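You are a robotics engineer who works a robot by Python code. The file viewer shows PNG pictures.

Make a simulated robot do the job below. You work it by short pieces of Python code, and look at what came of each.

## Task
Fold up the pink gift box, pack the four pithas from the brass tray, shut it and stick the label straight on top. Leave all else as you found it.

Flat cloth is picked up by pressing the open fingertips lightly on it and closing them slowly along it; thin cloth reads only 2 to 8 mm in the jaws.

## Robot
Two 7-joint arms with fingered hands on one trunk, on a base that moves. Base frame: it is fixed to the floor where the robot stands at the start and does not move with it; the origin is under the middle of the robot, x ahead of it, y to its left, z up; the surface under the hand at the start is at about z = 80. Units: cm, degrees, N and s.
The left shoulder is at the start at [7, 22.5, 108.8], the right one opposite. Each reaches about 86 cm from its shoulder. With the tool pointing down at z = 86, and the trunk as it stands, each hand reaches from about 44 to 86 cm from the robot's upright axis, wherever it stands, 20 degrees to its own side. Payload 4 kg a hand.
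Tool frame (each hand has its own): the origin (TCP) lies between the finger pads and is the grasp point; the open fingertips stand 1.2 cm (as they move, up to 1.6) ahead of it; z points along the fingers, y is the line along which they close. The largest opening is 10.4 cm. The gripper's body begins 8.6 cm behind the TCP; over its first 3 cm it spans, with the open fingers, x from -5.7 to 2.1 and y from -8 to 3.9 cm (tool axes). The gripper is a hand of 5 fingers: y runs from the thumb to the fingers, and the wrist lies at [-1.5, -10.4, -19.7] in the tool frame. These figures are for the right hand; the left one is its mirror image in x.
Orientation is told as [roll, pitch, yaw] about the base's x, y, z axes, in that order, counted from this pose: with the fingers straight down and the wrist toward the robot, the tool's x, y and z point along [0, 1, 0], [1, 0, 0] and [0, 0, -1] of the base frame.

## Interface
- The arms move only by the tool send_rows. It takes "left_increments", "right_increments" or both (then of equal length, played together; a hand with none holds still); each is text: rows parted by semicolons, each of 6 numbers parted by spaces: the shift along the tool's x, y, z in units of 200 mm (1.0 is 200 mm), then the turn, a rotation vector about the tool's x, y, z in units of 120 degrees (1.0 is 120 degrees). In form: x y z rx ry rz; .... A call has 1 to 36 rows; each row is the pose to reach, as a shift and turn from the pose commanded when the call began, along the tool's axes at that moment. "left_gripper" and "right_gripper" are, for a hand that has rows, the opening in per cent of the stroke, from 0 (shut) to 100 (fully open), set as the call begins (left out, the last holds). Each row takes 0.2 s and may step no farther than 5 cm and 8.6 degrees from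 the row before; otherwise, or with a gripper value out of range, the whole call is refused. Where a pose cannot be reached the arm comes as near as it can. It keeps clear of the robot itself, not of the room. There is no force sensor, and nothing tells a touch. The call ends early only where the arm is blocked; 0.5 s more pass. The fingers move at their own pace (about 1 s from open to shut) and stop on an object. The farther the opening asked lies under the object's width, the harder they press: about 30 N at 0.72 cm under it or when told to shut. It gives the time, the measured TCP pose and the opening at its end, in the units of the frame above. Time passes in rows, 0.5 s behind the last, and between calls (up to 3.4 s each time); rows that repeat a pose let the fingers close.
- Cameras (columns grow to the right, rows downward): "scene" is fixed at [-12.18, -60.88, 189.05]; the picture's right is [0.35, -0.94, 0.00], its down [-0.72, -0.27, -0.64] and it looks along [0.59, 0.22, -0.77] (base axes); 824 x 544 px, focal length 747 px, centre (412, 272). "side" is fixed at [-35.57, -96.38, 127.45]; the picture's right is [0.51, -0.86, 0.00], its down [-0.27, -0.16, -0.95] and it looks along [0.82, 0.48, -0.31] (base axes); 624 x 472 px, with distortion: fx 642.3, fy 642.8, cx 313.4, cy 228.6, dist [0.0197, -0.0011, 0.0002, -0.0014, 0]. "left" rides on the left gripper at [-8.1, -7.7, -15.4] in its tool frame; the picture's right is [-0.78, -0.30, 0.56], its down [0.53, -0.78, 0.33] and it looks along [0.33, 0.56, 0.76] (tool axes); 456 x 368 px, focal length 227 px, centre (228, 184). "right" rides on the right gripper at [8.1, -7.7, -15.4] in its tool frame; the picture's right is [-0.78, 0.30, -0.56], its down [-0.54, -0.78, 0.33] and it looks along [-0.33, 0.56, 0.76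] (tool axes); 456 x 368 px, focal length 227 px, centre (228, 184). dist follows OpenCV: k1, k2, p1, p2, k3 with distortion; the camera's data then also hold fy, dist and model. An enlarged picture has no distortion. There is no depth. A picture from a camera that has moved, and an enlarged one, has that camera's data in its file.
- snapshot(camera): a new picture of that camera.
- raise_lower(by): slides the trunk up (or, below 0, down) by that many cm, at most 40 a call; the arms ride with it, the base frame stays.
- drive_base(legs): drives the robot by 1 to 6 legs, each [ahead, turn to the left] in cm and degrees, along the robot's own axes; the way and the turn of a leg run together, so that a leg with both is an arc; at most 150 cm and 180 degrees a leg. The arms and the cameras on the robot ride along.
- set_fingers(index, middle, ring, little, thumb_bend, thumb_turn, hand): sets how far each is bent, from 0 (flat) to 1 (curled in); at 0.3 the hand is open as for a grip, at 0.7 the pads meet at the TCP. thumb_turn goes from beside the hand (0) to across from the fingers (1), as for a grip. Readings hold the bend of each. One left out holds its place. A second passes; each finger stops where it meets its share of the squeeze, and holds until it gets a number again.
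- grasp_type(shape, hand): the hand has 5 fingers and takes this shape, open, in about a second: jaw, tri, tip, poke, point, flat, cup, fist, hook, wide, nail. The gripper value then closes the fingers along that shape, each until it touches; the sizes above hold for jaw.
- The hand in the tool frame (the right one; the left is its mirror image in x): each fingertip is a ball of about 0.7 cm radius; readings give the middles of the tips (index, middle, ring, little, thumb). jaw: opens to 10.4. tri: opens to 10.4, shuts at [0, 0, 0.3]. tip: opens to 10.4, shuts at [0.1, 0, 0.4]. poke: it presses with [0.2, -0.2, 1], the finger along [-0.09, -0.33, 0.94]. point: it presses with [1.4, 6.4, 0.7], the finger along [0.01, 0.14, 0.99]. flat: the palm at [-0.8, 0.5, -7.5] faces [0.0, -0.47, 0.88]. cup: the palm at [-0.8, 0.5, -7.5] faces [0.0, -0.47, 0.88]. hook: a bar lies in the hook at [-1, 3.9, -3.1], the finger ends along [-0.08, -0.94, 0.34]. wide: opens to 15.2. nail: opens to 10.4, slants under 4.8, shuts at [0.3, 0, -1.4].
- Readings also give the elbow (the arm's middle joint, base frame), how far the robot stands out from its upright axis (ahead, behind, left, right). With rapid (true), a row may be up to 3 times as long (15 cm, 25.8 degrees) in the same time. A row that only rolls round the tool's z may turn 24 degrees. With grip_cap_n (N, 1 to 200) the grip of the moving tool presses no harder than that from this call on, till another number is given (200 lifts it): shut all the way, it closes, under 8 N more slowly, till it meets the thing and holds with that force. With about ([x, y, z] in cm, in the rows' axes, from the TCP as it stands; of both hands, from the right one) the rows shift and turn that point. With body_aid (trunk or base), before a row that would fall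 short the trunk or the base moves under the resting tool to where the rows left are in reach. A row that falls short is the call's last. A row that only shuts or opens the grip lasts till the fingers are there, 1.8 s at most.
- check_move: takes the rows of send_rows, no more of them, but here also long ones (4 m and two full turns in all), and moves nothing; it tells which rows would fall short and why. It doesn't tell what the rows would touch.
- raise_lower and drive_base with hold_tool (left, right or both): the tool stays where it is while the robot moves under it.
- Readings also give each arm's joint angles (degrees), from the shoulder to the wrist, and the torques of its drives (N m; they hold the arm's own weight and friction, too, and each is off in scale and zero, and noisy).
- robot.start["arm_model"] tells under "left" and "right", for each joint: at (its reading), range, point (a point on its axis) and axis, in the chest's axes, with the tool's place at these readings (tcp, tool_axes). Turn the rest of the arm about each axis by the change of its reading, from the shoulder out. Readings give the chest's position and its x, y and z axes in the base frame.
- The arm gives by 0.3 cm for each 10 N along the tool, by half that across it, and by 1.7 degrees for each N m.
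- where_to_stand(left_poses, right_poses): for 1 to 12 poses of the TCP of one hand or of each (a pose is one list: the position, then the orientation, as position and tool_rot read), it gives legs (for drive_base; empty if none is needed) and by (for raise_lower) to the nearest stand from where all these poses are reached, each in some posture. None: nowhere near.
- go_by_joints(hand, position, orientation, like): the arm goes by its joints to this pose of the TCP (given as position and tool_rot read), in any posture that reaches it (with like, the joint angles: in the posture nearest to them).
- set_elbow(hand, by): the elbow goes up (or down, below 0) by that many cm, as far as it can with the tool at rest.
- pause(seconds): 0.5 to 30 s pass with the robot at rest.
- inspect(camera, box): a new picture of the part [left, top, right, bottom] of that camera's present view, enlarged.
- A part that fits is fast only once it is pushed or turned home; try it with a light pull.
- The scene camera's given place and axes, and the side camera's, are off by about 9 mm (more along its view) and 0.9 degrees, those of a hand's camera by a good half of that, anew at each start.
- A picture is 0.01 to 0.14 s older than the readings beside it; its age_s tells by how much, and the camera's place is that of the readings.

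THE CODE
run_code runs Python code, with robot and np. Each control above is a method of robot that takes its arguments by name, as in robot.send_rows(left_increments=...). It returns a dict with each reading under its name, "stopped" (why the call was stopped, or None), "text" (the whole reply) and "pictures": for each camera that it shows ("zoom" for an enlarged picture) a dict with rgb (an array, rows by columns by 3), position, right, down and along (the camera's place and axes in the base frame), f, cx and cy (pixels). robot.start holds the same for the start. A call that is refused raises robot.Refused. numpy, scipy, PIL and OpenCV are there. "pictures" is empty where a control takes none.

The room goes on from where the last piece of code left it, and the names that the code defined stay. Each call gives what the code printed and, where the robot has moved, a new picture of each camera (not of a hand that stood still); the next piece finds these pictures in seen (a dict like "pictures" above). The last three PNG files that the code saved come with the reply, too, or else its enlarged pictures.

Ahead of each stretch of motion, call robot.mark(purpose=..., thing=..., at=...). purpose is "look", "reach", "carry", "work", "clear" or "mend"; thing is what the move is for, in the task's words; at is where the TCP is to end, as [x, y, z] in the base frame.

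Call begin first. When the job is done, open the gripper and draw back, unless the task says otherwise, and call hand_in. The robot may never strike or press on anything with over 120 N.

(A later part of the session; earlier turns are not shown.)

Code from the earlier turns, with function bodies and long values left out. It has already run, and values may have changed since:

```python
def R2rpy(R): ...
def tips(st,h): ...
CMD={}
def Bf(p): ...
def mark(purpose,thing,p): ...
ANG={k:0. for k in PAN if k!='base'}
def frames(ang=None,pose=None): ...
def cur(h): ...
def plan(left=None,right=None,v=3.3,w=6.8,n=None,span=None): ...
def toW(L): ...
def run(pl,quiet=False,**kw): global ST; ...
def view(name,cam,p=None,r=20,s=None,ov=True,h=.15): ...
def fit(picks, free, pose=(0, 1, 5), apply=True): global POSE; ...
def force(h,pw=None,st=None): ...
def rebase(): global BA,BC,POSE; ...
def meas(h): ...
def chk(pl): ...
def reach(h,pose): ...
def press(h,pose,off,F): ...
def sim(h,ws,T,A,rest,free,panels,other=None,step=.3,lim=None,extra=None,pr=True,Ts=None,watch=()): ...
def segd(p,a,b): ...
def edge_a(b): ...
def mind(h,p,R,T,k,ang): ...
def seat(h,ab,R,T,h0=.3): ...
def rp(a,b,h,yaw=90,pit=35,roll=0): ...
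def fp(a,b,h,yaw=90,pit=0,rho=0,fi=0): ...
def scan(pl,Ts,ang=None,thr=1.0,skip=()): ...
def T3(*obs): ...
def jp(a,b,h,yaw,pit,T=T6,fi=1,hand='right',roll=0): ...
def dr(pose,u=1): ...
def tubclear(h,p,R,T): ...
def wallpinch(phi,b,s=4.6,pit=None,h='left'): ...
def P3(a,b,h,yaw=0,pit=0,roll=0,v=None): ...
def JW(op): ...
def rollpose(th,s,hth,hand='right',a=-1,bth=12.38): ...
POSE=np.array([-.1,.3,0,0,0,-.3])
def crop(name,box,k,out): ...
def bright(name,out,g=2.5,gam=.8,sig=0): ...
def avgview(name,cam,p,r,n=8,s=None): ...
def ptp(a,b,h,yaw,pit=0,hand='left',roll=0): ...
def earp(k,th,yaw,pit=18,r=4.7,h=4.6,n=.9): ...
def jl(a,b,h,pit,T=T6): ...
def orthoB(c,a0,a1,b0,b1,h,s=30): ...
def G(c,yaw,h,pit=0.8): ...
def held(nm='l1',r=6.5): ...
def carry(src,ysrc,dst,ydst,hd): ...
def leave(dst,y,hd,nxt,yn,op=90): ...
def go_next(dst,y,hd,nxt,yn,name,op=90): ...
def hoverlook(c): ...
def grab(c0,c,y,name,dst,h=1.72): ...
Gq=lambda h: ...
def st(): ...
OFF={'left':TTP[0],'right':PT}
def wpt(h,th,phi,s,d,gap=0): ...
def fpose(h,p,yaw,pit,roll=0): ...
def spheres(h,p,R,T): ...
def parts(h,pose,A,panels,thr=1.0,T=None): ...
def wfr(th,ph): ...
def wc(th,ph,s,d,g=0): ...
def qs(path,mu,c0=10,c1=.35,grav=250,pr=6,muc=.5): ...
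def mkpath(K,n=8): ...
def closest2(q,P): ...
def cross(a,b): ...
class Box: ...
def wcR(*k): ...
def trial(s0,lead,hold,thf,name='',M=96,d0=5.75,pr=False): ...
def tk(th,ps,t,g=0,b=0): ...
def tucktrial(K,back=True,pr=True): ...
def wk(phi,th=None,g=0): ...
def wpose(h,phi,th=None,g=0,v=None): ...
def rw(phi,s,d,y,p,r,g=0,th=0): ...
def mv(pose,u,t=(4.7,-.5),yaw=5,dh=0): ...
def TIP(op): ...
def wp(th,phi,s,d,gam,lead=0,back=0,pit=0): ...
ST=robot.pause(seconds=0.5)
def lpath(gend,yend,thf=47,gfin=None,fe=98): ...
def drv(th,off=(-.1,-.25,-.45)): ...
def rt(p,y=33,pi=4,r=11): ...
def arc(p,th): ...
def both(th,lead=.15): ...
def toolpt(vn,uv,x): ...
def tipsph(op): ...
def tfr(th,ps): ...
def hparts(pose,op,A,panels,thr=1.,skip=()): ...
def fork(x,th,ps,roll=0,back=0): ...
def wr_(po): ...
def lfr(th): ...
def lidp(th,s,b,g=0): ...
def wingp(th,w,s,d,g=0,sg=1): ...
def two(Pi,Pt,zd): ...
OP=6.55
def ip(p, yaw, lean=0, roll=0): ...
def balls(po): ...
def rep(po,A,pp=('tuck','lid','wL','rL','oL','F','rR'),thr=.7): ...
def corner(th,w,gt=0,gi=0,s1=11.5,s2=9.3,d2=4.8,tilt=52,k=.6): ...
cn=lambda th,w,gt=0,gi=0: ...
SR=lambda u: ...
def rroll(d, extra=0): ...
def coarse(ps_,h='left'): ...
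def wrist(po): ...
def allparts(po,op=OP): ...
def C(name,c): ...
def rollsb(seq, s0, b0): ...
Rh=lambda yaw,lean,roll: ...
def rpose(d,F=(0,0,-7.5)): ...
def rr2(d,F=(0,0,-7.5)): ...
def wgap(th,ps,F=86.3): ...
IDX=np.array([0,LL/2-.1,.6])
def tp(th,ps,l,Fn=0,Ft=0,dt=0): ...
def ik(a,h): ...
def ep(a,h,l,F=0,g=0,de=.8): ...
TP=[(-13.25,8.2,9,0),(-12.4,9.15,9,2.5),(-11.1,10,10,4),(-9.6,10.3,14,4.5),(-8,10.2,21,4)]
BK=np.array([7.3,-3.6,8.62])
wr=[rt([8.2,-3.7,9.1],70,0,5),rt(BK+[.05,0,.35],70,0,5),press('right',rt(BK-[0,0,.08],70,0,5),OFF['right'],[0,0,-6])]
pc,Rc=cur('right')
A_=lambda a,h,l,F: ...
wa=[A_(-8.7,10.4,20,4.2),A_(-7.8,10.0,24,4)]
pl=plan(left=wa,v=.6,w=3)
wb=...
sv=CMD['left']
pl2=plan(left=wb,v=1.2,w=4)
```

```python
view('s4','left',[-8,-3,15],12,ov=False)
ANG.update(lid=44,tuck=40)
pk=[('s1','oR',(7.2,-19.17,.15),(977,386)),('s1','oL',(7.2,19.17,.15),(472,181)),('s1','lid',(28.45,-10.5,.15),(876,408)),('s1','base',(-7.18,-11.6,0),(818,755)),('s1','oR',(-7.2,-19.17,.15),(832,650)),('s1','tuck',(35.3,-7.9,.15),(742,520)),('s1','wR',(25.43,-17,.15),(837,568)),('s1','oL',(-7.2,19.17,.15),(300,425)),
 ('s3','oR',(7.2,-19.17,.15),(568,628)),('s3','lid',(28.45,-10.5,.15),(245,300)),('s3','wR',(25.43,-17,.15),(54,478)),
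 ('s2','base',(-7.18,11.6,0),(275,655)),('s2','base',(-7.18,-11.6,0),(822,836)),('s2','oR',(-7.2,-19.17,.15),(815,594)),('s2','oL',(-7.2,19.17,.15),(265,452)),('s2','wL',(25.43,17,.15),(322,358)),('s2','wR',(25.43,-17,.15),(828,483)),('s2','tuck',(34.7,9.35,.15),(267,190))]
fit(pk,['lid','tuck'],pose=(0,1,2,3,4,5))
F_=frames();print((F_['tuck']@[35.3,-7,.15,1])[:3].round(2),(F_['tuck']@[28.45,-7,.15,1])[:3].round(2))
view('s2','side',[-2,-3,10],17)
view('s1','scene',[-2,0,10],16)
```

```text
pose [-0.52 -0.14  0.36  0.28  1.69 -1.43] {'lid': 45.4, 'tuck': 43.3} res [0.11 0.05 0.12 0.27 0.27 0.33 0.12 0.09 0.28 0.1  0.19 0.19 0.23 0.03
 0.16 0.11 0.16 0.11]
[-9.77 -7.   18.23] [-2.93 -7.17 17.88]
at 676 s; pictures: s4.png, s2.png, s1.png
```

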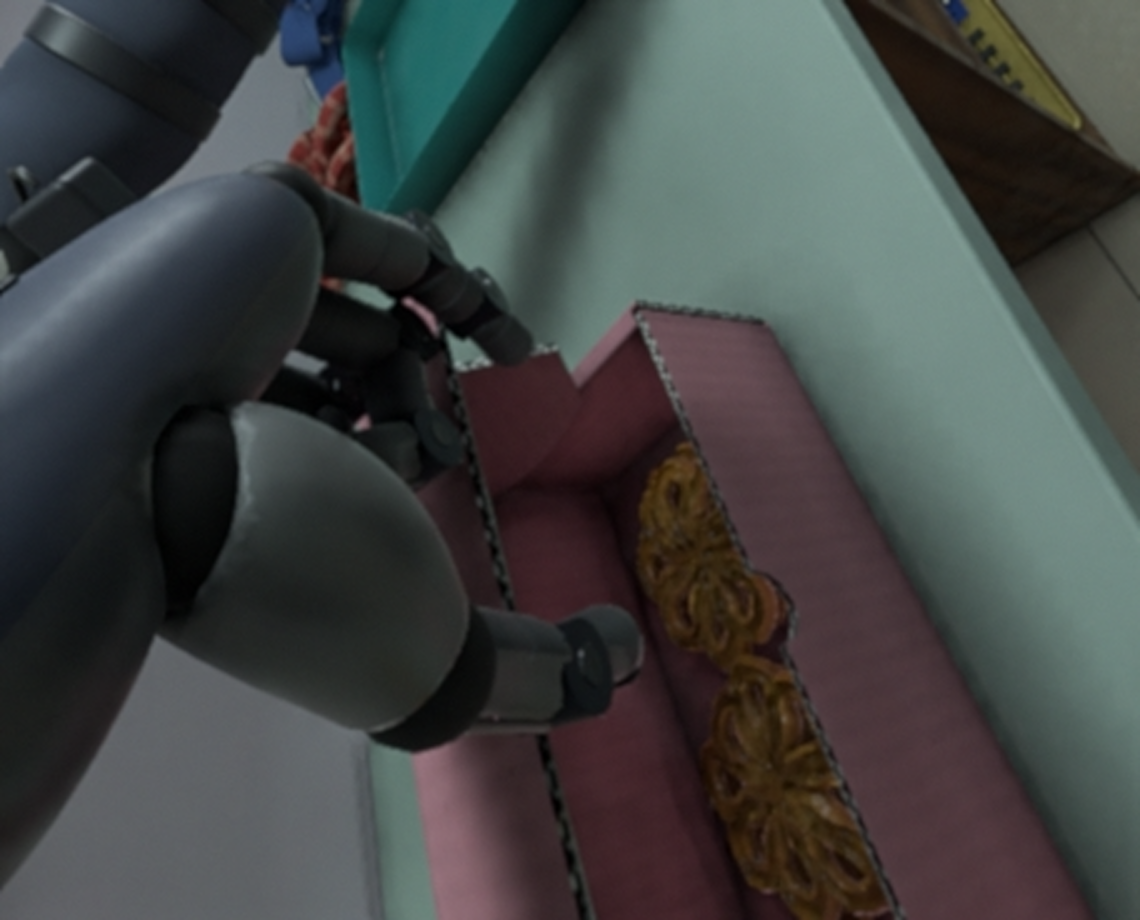

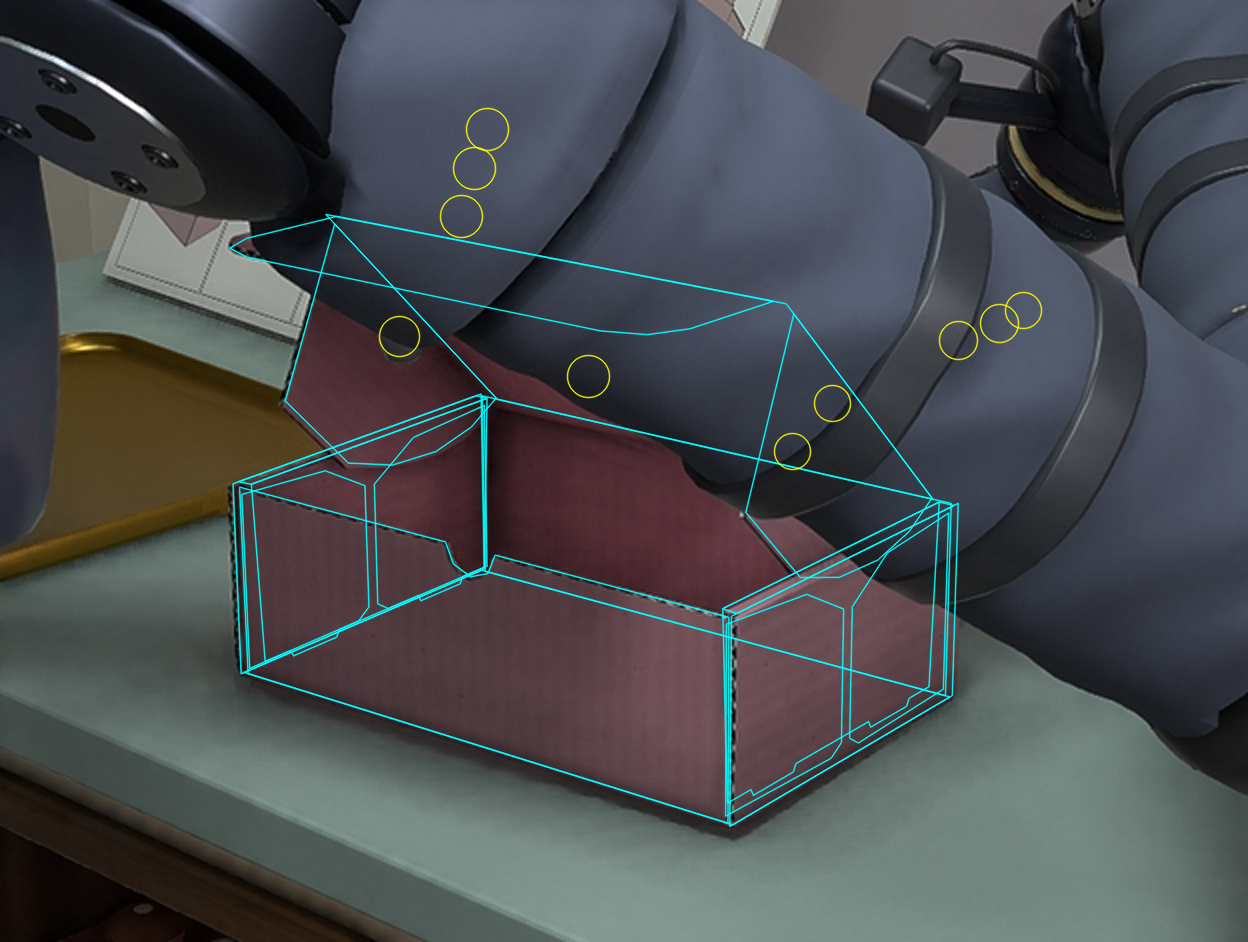

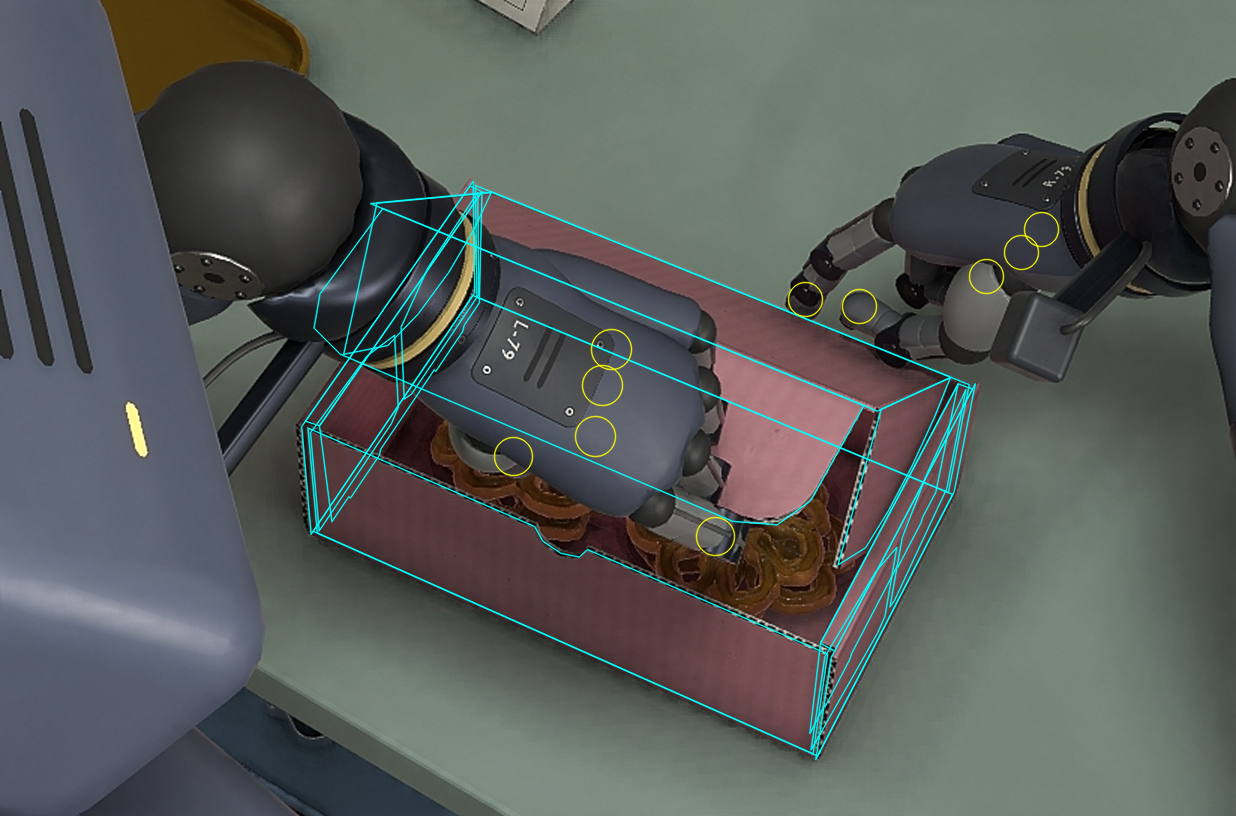

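```python
wb=[ip([-11.2,-7.3,15.9],-90,21,-.6),ip([-12.5,-7.3,16.8],-90,20,-.6),ip([-12.2,-7.3,18.7],-90,19,-.6),ip([-10.6,-7.3,19.3],-90,19,-.6),ip([-9.1,-7.3,18.8],-90,20,-.6)]
pl=plan(left=wb,v=1.1,w=4)
for po in pl['left']: print(*balls(po),reach('left',po))
if chk(pl):
    mark('reach','tuck flap of the gift box lid',wb[-1][0])
    run(pl)
    print(force('right'),force('left'))
    view('s1','scene',[-2,0,10],16,ov=False)
    view('s2','side',[-2,-3,10],17,ov=False)
    view('s3','right',ov=False)
```

```text
[-10.11  -7.3   15.99] [-10.14   0.49  16.14] 28.8
[-11.12  -7.3   15.9 ] [-11.15   0.49  16.06] 28.2
[-12.19  -7.3   16.33] [-12.22   0.49  16.49] 27.5
[-12.48  -7.3   17.19] [-12.51   0.49  17.35] 27.4
[-12.31  -7.3   18.37] [-12.34   0.49  18.52] 27.7
[-11.8  -7.3  19. ] [-11.83   0.49  19.16] 28.1
[-10.65  -7.3   19.3 ] [-10.68   0.49  19.46] 29.1
[-9.65 -7.3  19.1 ] [-9.68  0.49 19.26] 29.7
[-9.1 -7.3 18.8] [-9.13  0.49 18.96] 30.0
9 rows: ok
t 678.5 stopped None
left B [-8.95 -3.29 19.46] rpy [ 19.9   0.3 -90.1] err [0.36 0.12 0.06] [-0.3  0.1 -0.1] open 6.45 tip [0.45, 0.93, 0.95, 0.96, 0.44, 1.0]
   tips [[-8.8, -7.19, 19.07], [-9.68, -2.96, 24.17], [-8.48, -2.64, 25.47], [-7.67, -2.62, 26.58], [-8.86, 0.78, 19.23]]
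   q [46.2, 12.0, -47.1, 131.5, -130.9, 99.7, 168.2] tau [10.58, -1.59, 3.61, 2.36, -0.38, -0.88, -0.03]
right B [  6.21 -10.31   7.97] rpy [ 4.6  1.2 70. ] err [-0.1 -0.   0.2] [-0.1 -0.  -0. ] open 9.59 point [0.29, 1.0, 1.0, 1.0, 0.98, 0.87]
   tips [[7.02, -4.09, 8.01], [7.31, -11.29, 13.67], [8.69, -12.19, 14.11], [9.88, -12.54, 14.37], [5.8, -6.8, 10.79]]
   q [45.7, 29.6, -40.4, 91.8, 73.3, -81.5, -30.1] tau [14.4, 3.45, 5.1, 2.16, 0.48, 0.7, -0.16]
(array([ 0.3, -0.2,  0.1]), array([ 0.13,  0.88,  0.18, -1.12,  0.17,  0.02, -0.09])) (array([ 0.3, -0.3,  0. ]), array([-1.14, -0.33, -0.06,  0.37, -0.04,  0.  , -0.02]))
at 679 s; pictures: scene, right, left, side, s1.png, s2.png, s3.png
```

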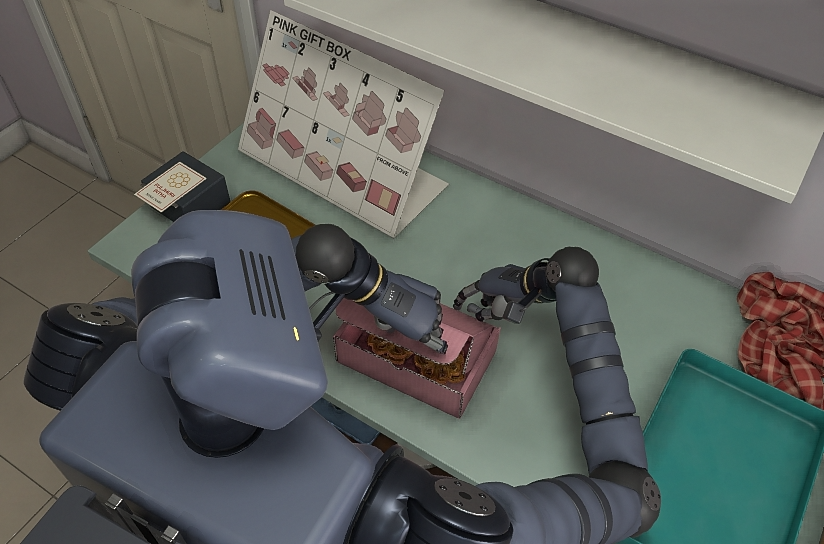

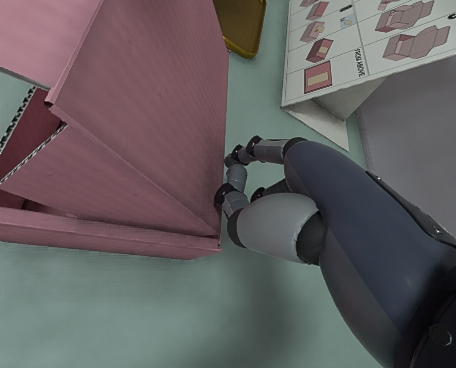

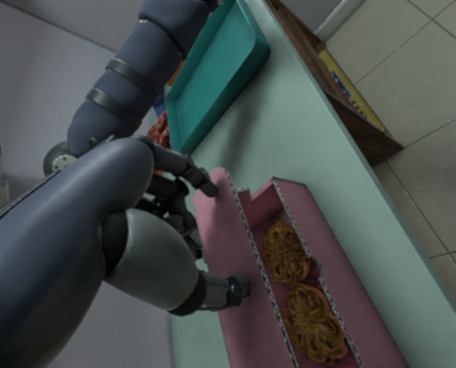

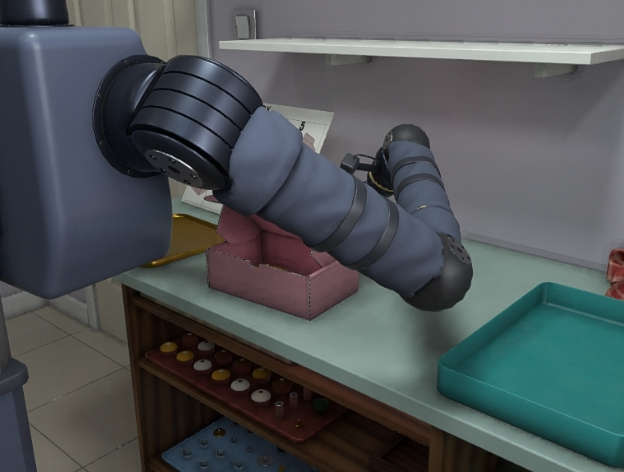

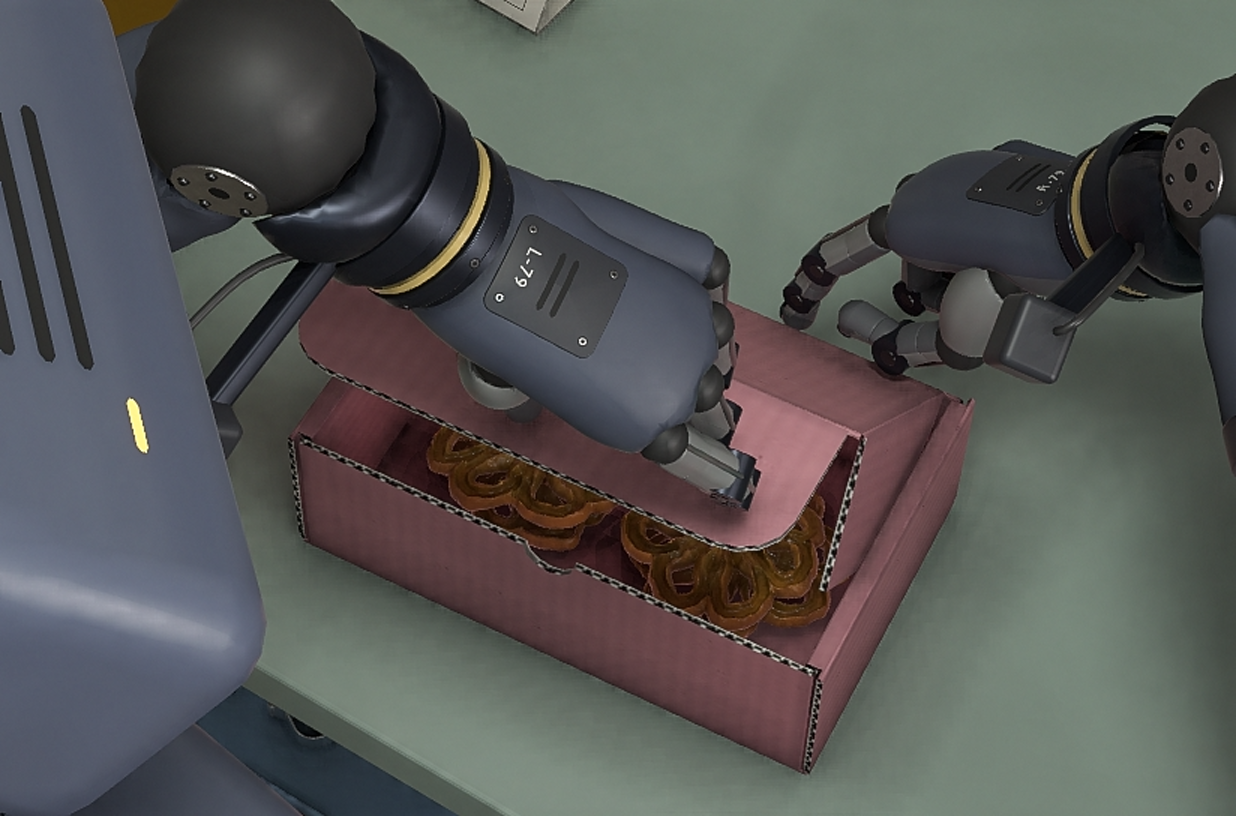

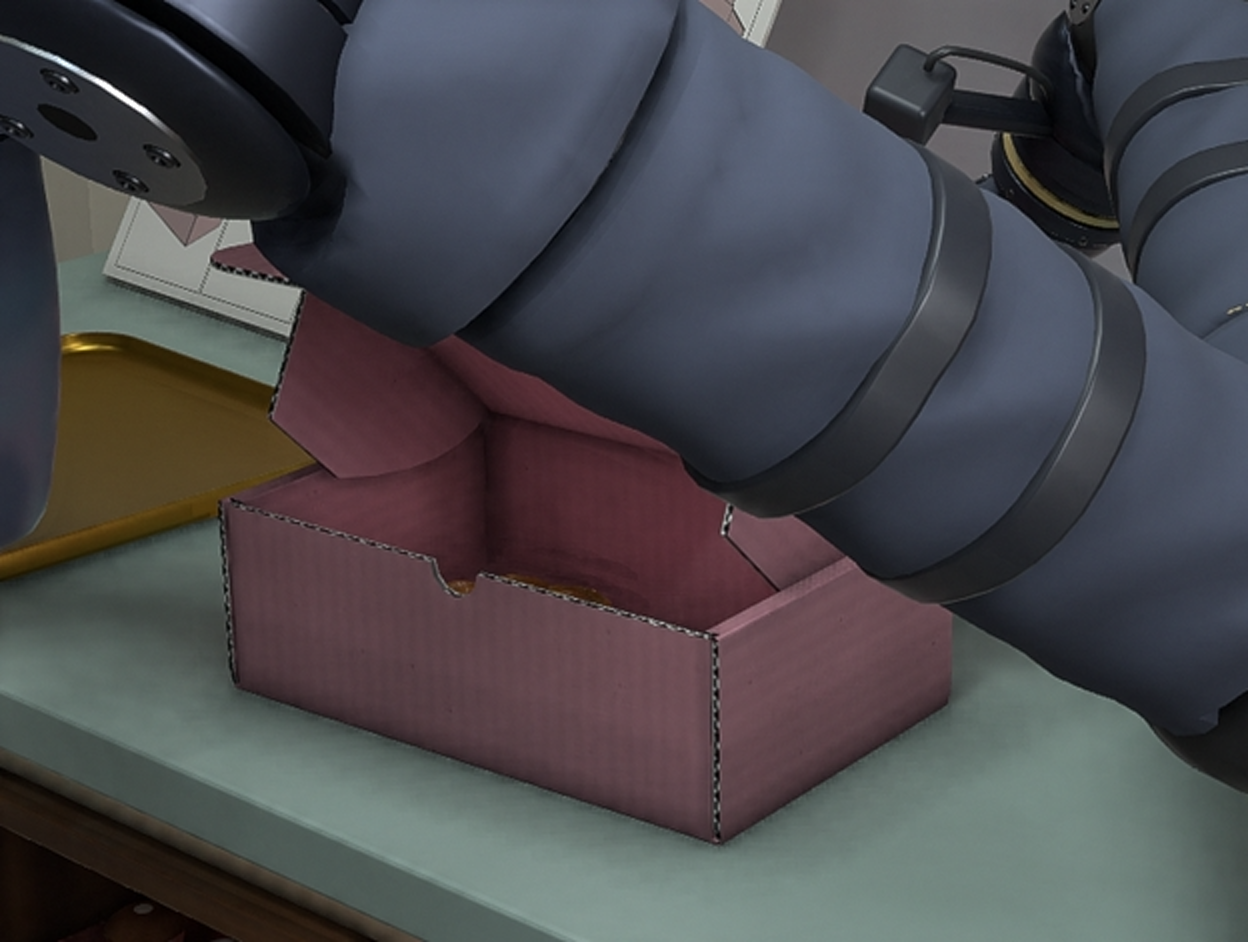

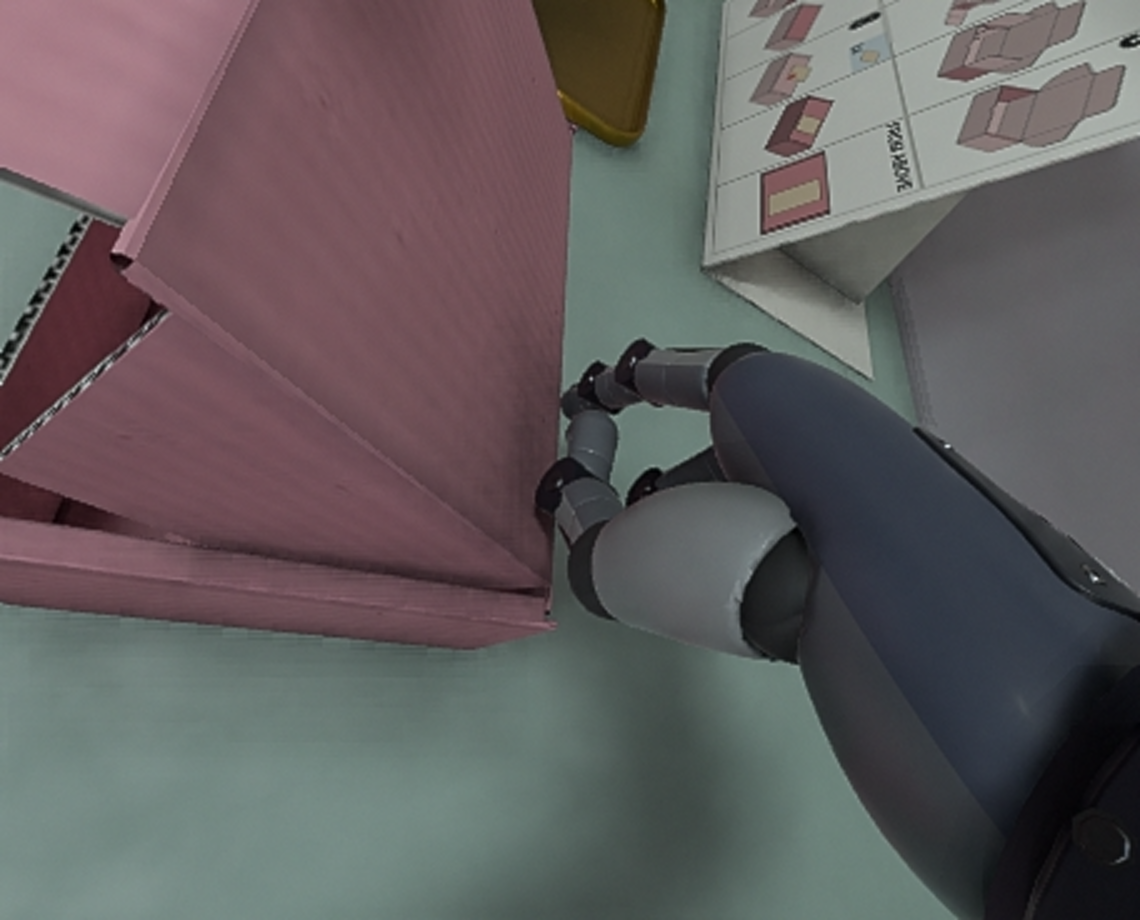

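```python
POSE[2:5]=0
pk=[('s1','oR',(7.2,-19.17,.15),(970,402)),('s1','lid',(28.45,-10.5,.15),(862,438)),('s1','base',(-7.18,-11.6,0),(807,772)),('s1','oR',(-7.2,-19.17,.15),(818,673)),('s1','tuck',(35.3,-7.9,.15),(722,546)),('s1','tuck',(35.3,7.9,.15),(332,371)),('s1','wR',(25.43,-17,.15),(823,590)),('s1','oL',(-7.2,19.17,.15),(293,439)),('s1','base',(-7.18,11.6,0),(304,540)),
 ('s3','oR',(7.2,-19.17,.15),(553,626)),('s3','lid',(28.45,-10.5,.15),(121,260)),('s3','oL',(7.2,19.17,.15),(573,128)),('s3','base',(7.18,-11.6,0),(478,649)),
 ('s2','base',(-7.18,11.6,0),(236,685)),('s2','base',(-7.18,-11.6,0),(719,844)),('s2','oR',(-7.2,-19.17,.15),(716,636)),('s2','oL',(-7.2,19.17,.15),(222,501)),('s2','wL',(25.43,17,.15),(272,417)),('s2','wR',(25.43,-17,.15),(724,533)),('s2','tuck',(34.7,9.35,.15),(213,262)),('s2','base',(7.18,-11.6,0),(949,704))]
fit(pk,['lid','tuck'])
rebase()
I_,T_=balls(meas('left'));o,E=tfr(ANG['lid'],ANG['tuck']);print(I_,T_,E.T@(I_-o),E.T@(T_-o),Bf(tips(ST,'right')[0]).round(2),np.round(R2rpy(meas('left')[1]),1))
view('s4','left')
```

```text
pose [-0.78 -0.05  0.    0.    0.   -2.33] {'lid': 45.8, 'tuck': 40.3} res [0.21 0.09 0.13 0.1  0.35 0.3  0.16 0.03 0.13 0.12 0.27 0.17 0.55 0.24
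 0.15 0.07 0.06 0.11 0.12 0.09 0.09]
box [ 53.05 -37.36  79.79] -6.22
[-7.67 -7.45 18.88] [-8.    0.33 19.  ] [ 4.93655623 -7.45        1.1319454 ] [5.27404349 0.33       1.22891112] [ 7.96 -3.72  8.01] [ 19.9   0.3 -87.8]
at 679 s; pictures: s4.png
```

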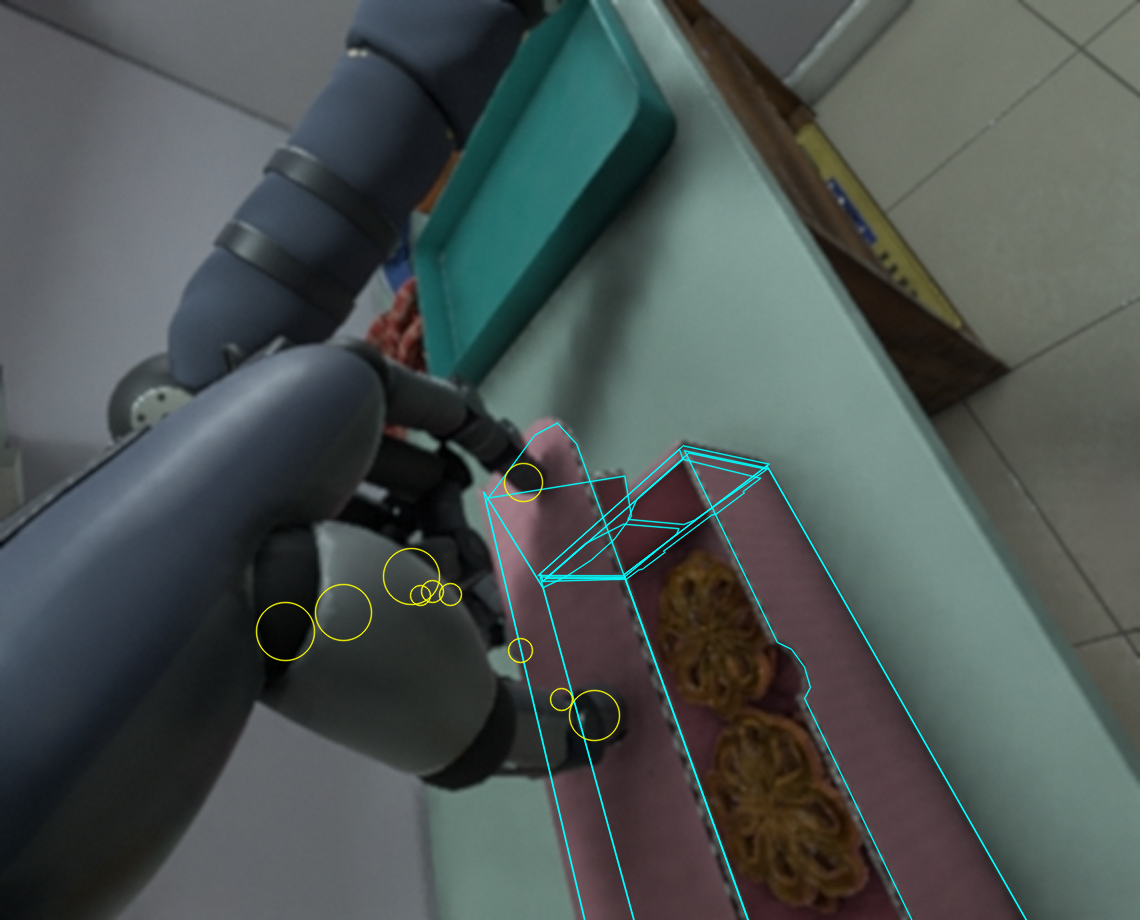

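```python
def tp(th,ps,l,Fn=0,Ft=0,dt=0,g=0):
    t=5.15-.7*np.radians((th+ps-86)-(l-20))+dt;o,E=tfr(th,ps)
    return press('left',ip(tk(th,ps,t,g,-7.4),-90,l,-.6),IDX,-Fn*E[:,2]-Ft*E[:,0])
PATH=[(47.5,43,20,.5),(51.5,53,21,1.2),(54,68,24,2.2),(55,84,28,3.2),(55.5,96,32,3.8),(56.5,104,34,3.8)]
wa=[tp(*p) for p in PATH]
for p in PATH+[(61,107,35,0),(66,105,35,0),(69,103,36,0)]:
    po=tp(*p[:3]);print(p,wgap(*p[:2],89.5)[2],*balls(po),reach('left',po),{k:v for k,v in hparts(po,OP,{'lid':p[0],'tuck':p[1]},['tuck','lid','F'],.7).items() if not(k.startswith('tuck') and 'tip' in k)})
pc,Rc=cur('right')
pl=plan(left=wa,right=[(pc+[-.4,0,-.2],Rc)],v=.85,w=3.5,span={'right':(.3,.85)})
if chk(pl):
    mark('work','tuck flap of the gift box lid',wa[-1][0])
    run(pl)
    print(force('right'),force('left'))
    ANG['lid'],ANG['tuck']=56.5,104
    view('s1','scene',[-3,-4,9],13)
    view('s2','side',[-5,-2,9],14)
    view('s3','left')
```

```text
(47.5, 43, 20, 0.5) [-9.96 17.05] [-8.21 -7.4  17.91] [-8.24  0.39 18.07] 30.1 {}
(51.5, 53, 21, 1.2) [-10.36  14.66] [-8.72 -7.4  15.97] [-8.75  0.39 16.12] 29.5 {}
(54, 68, 24, 2.2) [-9.9  12.27] [-8.58 -7.4  14.1 ] [-8.61  0.39 14.26] 29.0 {}
(55, 84, 28, 3.2) [-8.73 10.54] [-7.89 -7.4  12.79] [-7.93  0.39 12.94] 28.8 {}
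(55.5, 96, 32, 3.8) [-7.57  9.59] [-7.19 -7.4  12.06] [-7.24  0.39 12.21] 28.7 {}
(56.5, 104, 34, 3.8) [-6.72  8.95] [-6.71 -7.4  11.54] [-6.75  0.39 11.68] 28.8 {}
(61, 107, 35, 0) [-6.42  7.79] [-6.73 -7.4  10.43] [-6.77  0.39 10.57] 29.0 {}
(66, 105, 35, 0) [-6.6   6.65] [-7.04 -7.4   9.3 ] [-7.09  0.39  9.45] 29.1 {}
(69, 103, 36, 0) [-6.76  5.96] [-7.25 -7.4   8.61] [-7.29  0.39  8.76] 29.1 {'F:index_tip': 0.44}
11 rows: ok
t 681.2 stopped None
left B [-6.78 -3.34 12.07] rpy [ 34.8   0.8 -89.6] err [-0.01  0.05  0.01] [ 0.  -0.3 -0.1] open 6.69 tip [0.44, 0.93, 0.95, 0.96, 0.44, 1.0]
   tips [[-6.48, -7.27, 11.85], [-8.7, -3.06, 16.43], [-7.88, -2.75, 18.01], [-7.37, -2.73, 19.28], [-6.66, 0.73, 11.9]]
   q [35.0, 21.1, -58.5, 134.4, -153.3, 82.3, 157.8] tau [9.07, -1.68, 3.29, 4.1, -0.43, -0.65, 0.02]
right B [  7.   -10.     7.66] rpy [ 4.7  1.1 72.2] err [-0.1  -0.03  0.09] [-0.   0.  -0.1] open 0.03 point [0.28, 1.0, 1.0, 1.0, 0.98, 0.87]
   tips [[7.62, -3.62, 7.63], [8.14, -10.94, 13.35], [9.56, -11.79, 13.79], [10.76, -12.09, 14.05], [6.46, -6.51, 10.48]]
   q [44.9, 30.0, -40.4, 92.5, 73.1, -81.2, -29.9] tau [14.67, 3.82, 4.66, 2.4, 0.57, 0.55, -0.2]
(array([-0.4, -0.5,  0.1]), array([ 0.79,  1.09, -0.12, -0.93,  0.18,  0.02, -0.15])) (array([-1.2,  1.5,  1.3]), array([-0.69, -1.66, -0.44,  0.19, -0.07,  0.04, -0.03]))
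at 681 s; pictures: scene, right, left, side, s1.png, s2.png, s3.png
```

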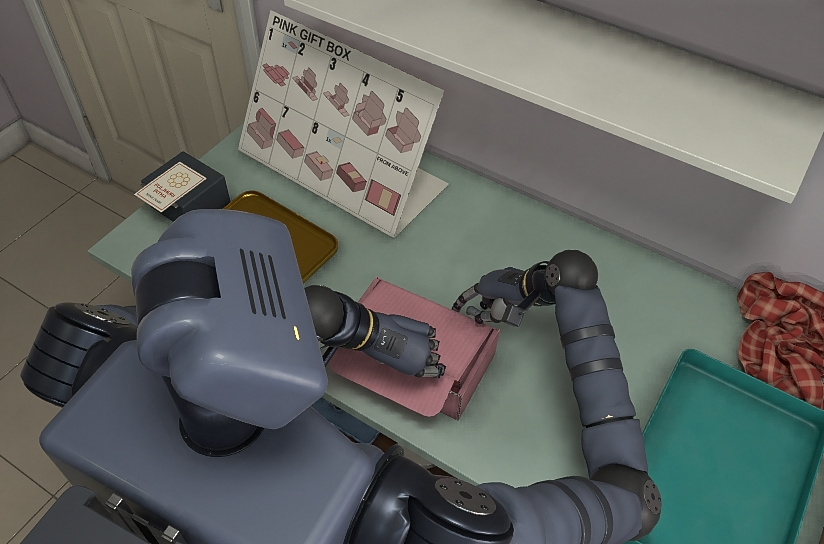

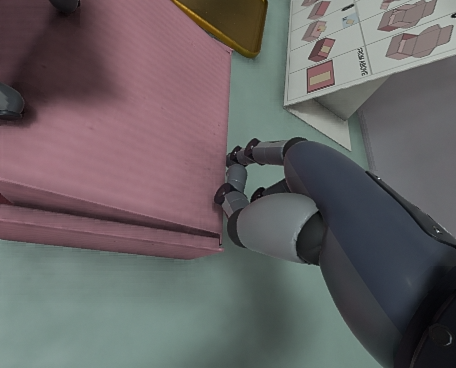

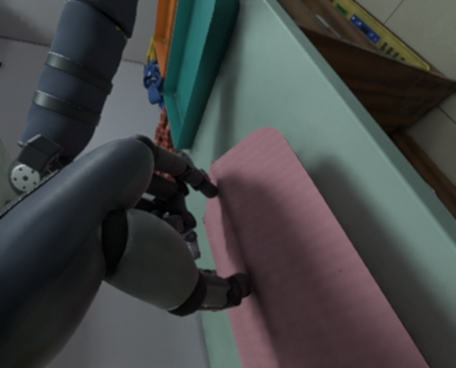

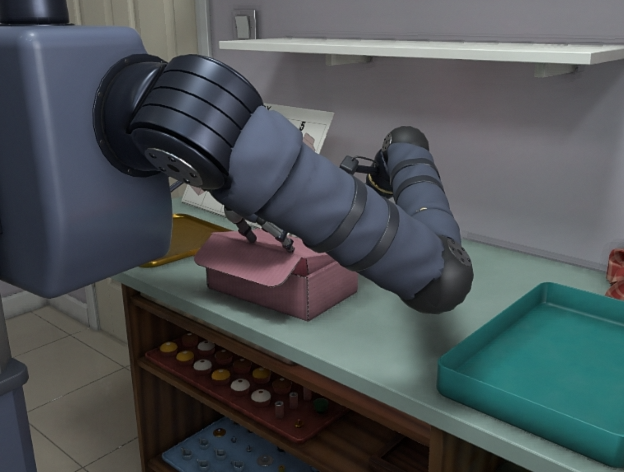

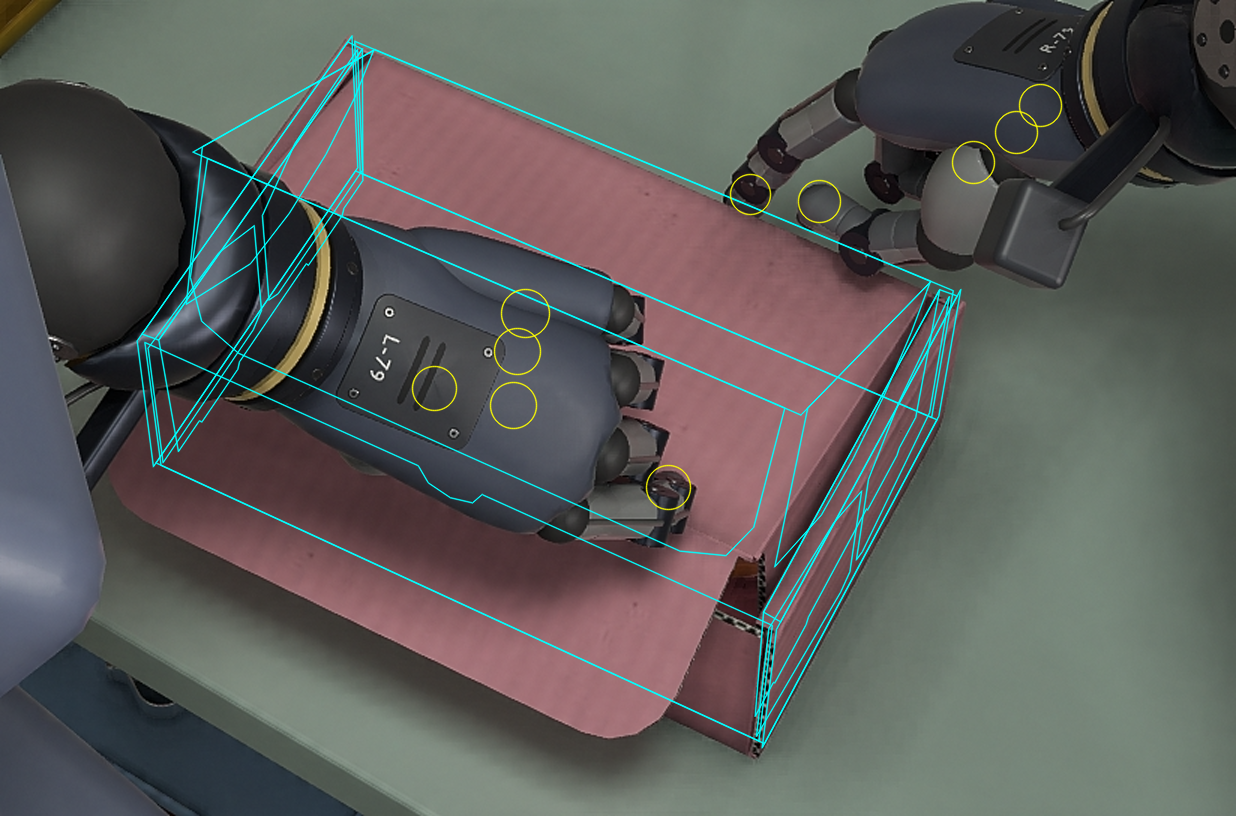

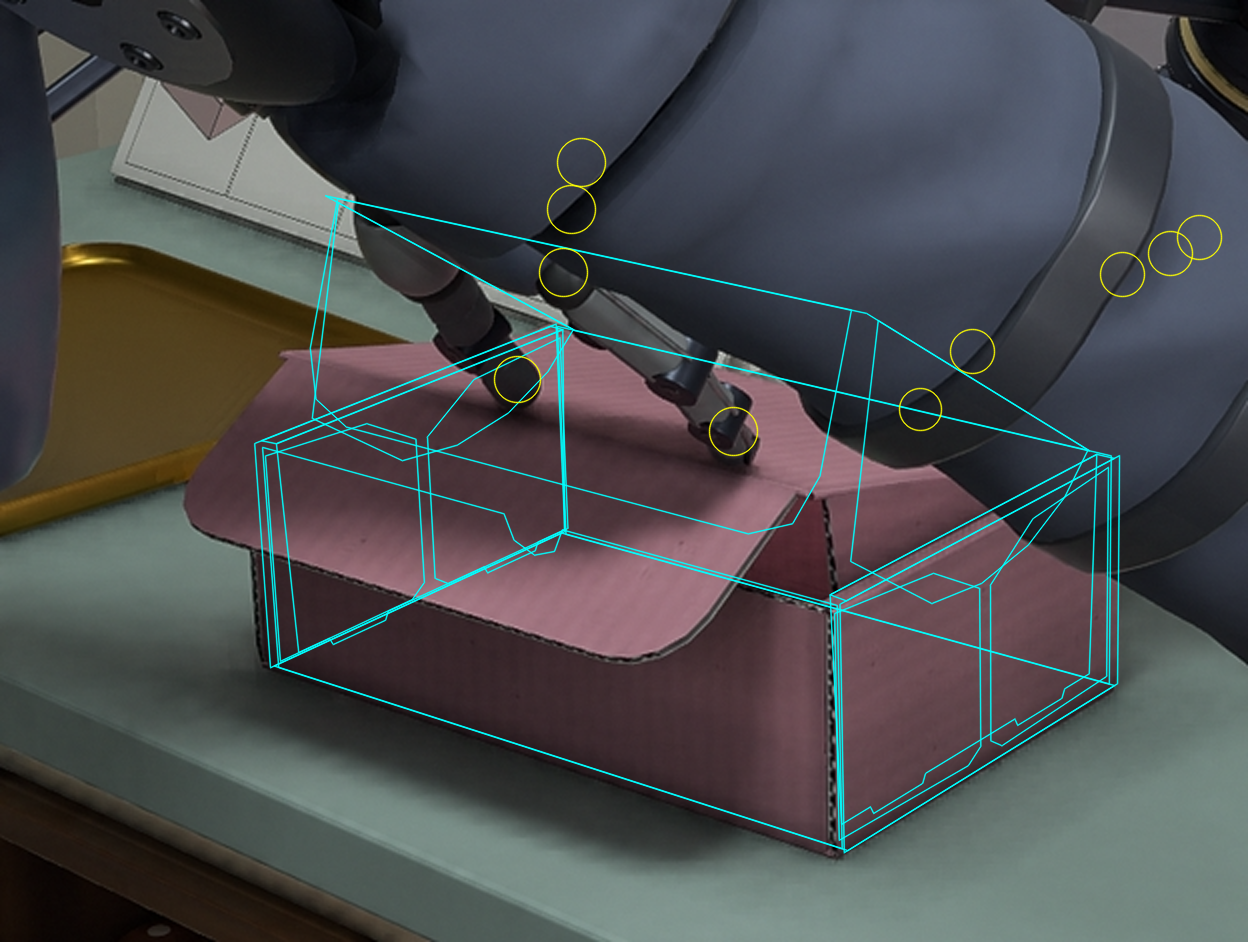

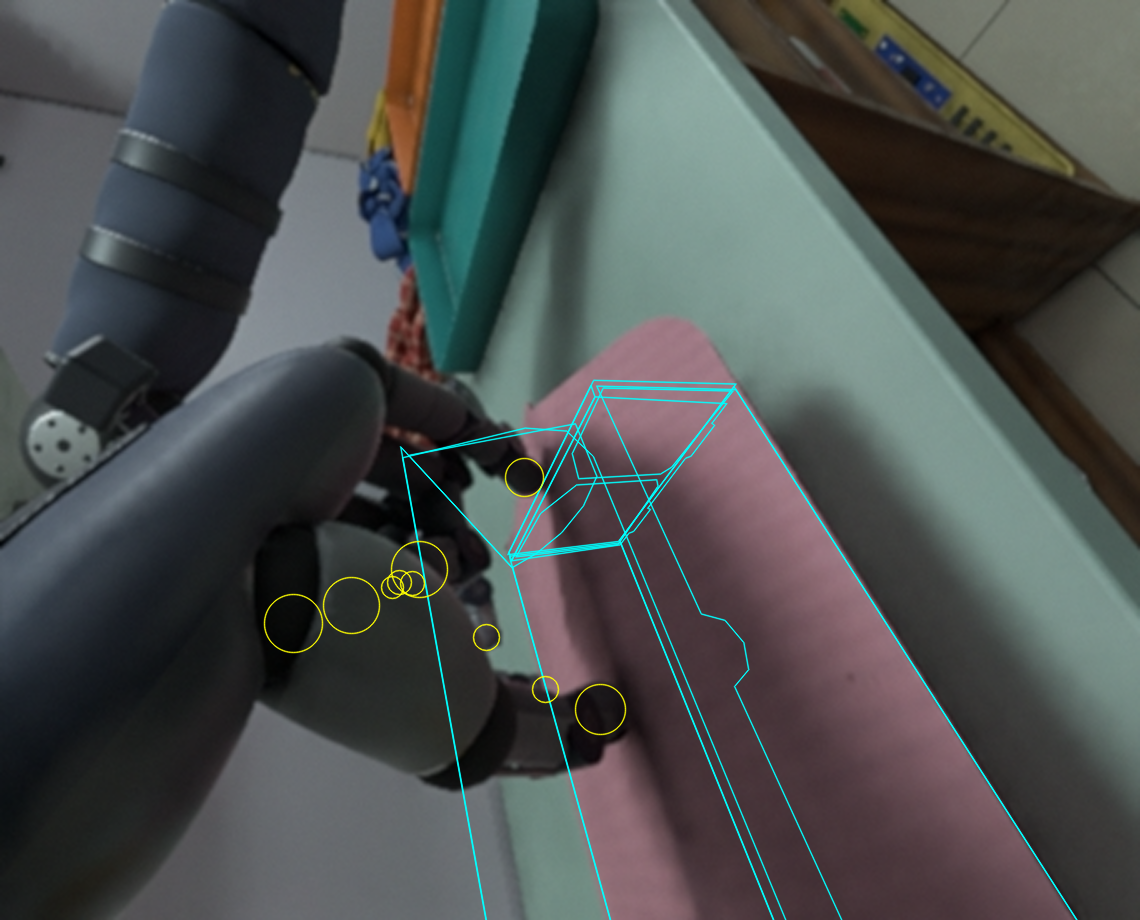

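```python
view('s3','right',ov=False)
ANG.update(lid=77,tuck=42)
pk=[('s1','oR',(7.2,-19.17,.15),(962,303)),('s1','oL',(7.2,19.17,.15),(357,38)),('s1','lid',(28.45,-10.5,.15),(757,557)),('s1','base',(-7.18,-11.6,0),(754,757)),('s1','oR',(-7.2,-19.17,.15),(768,628)),('s1','tuck',(35.3,-7.9,.15),(578,731)),('s1','tuck',(35.3,7.9,.15),(150,526)),
 ('s2','base',(-7.18,11.6,0),(262,664)),('s2','base',(-7.18,-11.6,0),(836,858)),('s2','oR',(-7.2,-19.17,.15),(830,610)),('s2','lid',(28.45,-10.5,.15),(816,498)),('s2','lid',(28.45,10.5,.15),(280,353)),('s2','tuck',(35.3,7.9,.15),(216,536)),('s2','tuck',(35.3,-7.9,.15),(590,655)),
 ('s3','oR',(7.2,-19.17,.15),(555,626)),('s3','oL',(7.2,19.17,.15),(578,128)),('s3','base',(7.18,-11.6,0),(480,649))]
fit(pk,['lid','tuck'])
rebase()
print(wgap(ANG['lid'],ANG['tuck'])[2],*balls(meas('left')),Bf(tips(ST,'right')[0]).round(2),np.round(R2rpy(meas('left')[1]),1))
view('s3','right')
view('s2','side',[-5,-2,9],14)
```

```text
pose [-0.21 -0.02  0.    0.    0.   -0.95] {'lid': 78.2, 'tuck': 41.7} res [0.12 0.07 0.07 0.12 0.32 0.26 0.38 0.26 0.13 0.07 0.01 0.25 0.17 0.53
 0.17 0.31 0.58]
box [ 52.83 -37.36  79.79] -7.18
[-12.37   7.22] [-6.07 -7.31 11.53] [-6.3   0.47 11.7 ] [ 7.89 -3.47  7.63] [ 34.8   0.8 -88.6]
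at 681 s; pictures: s3.png, s2.png
```

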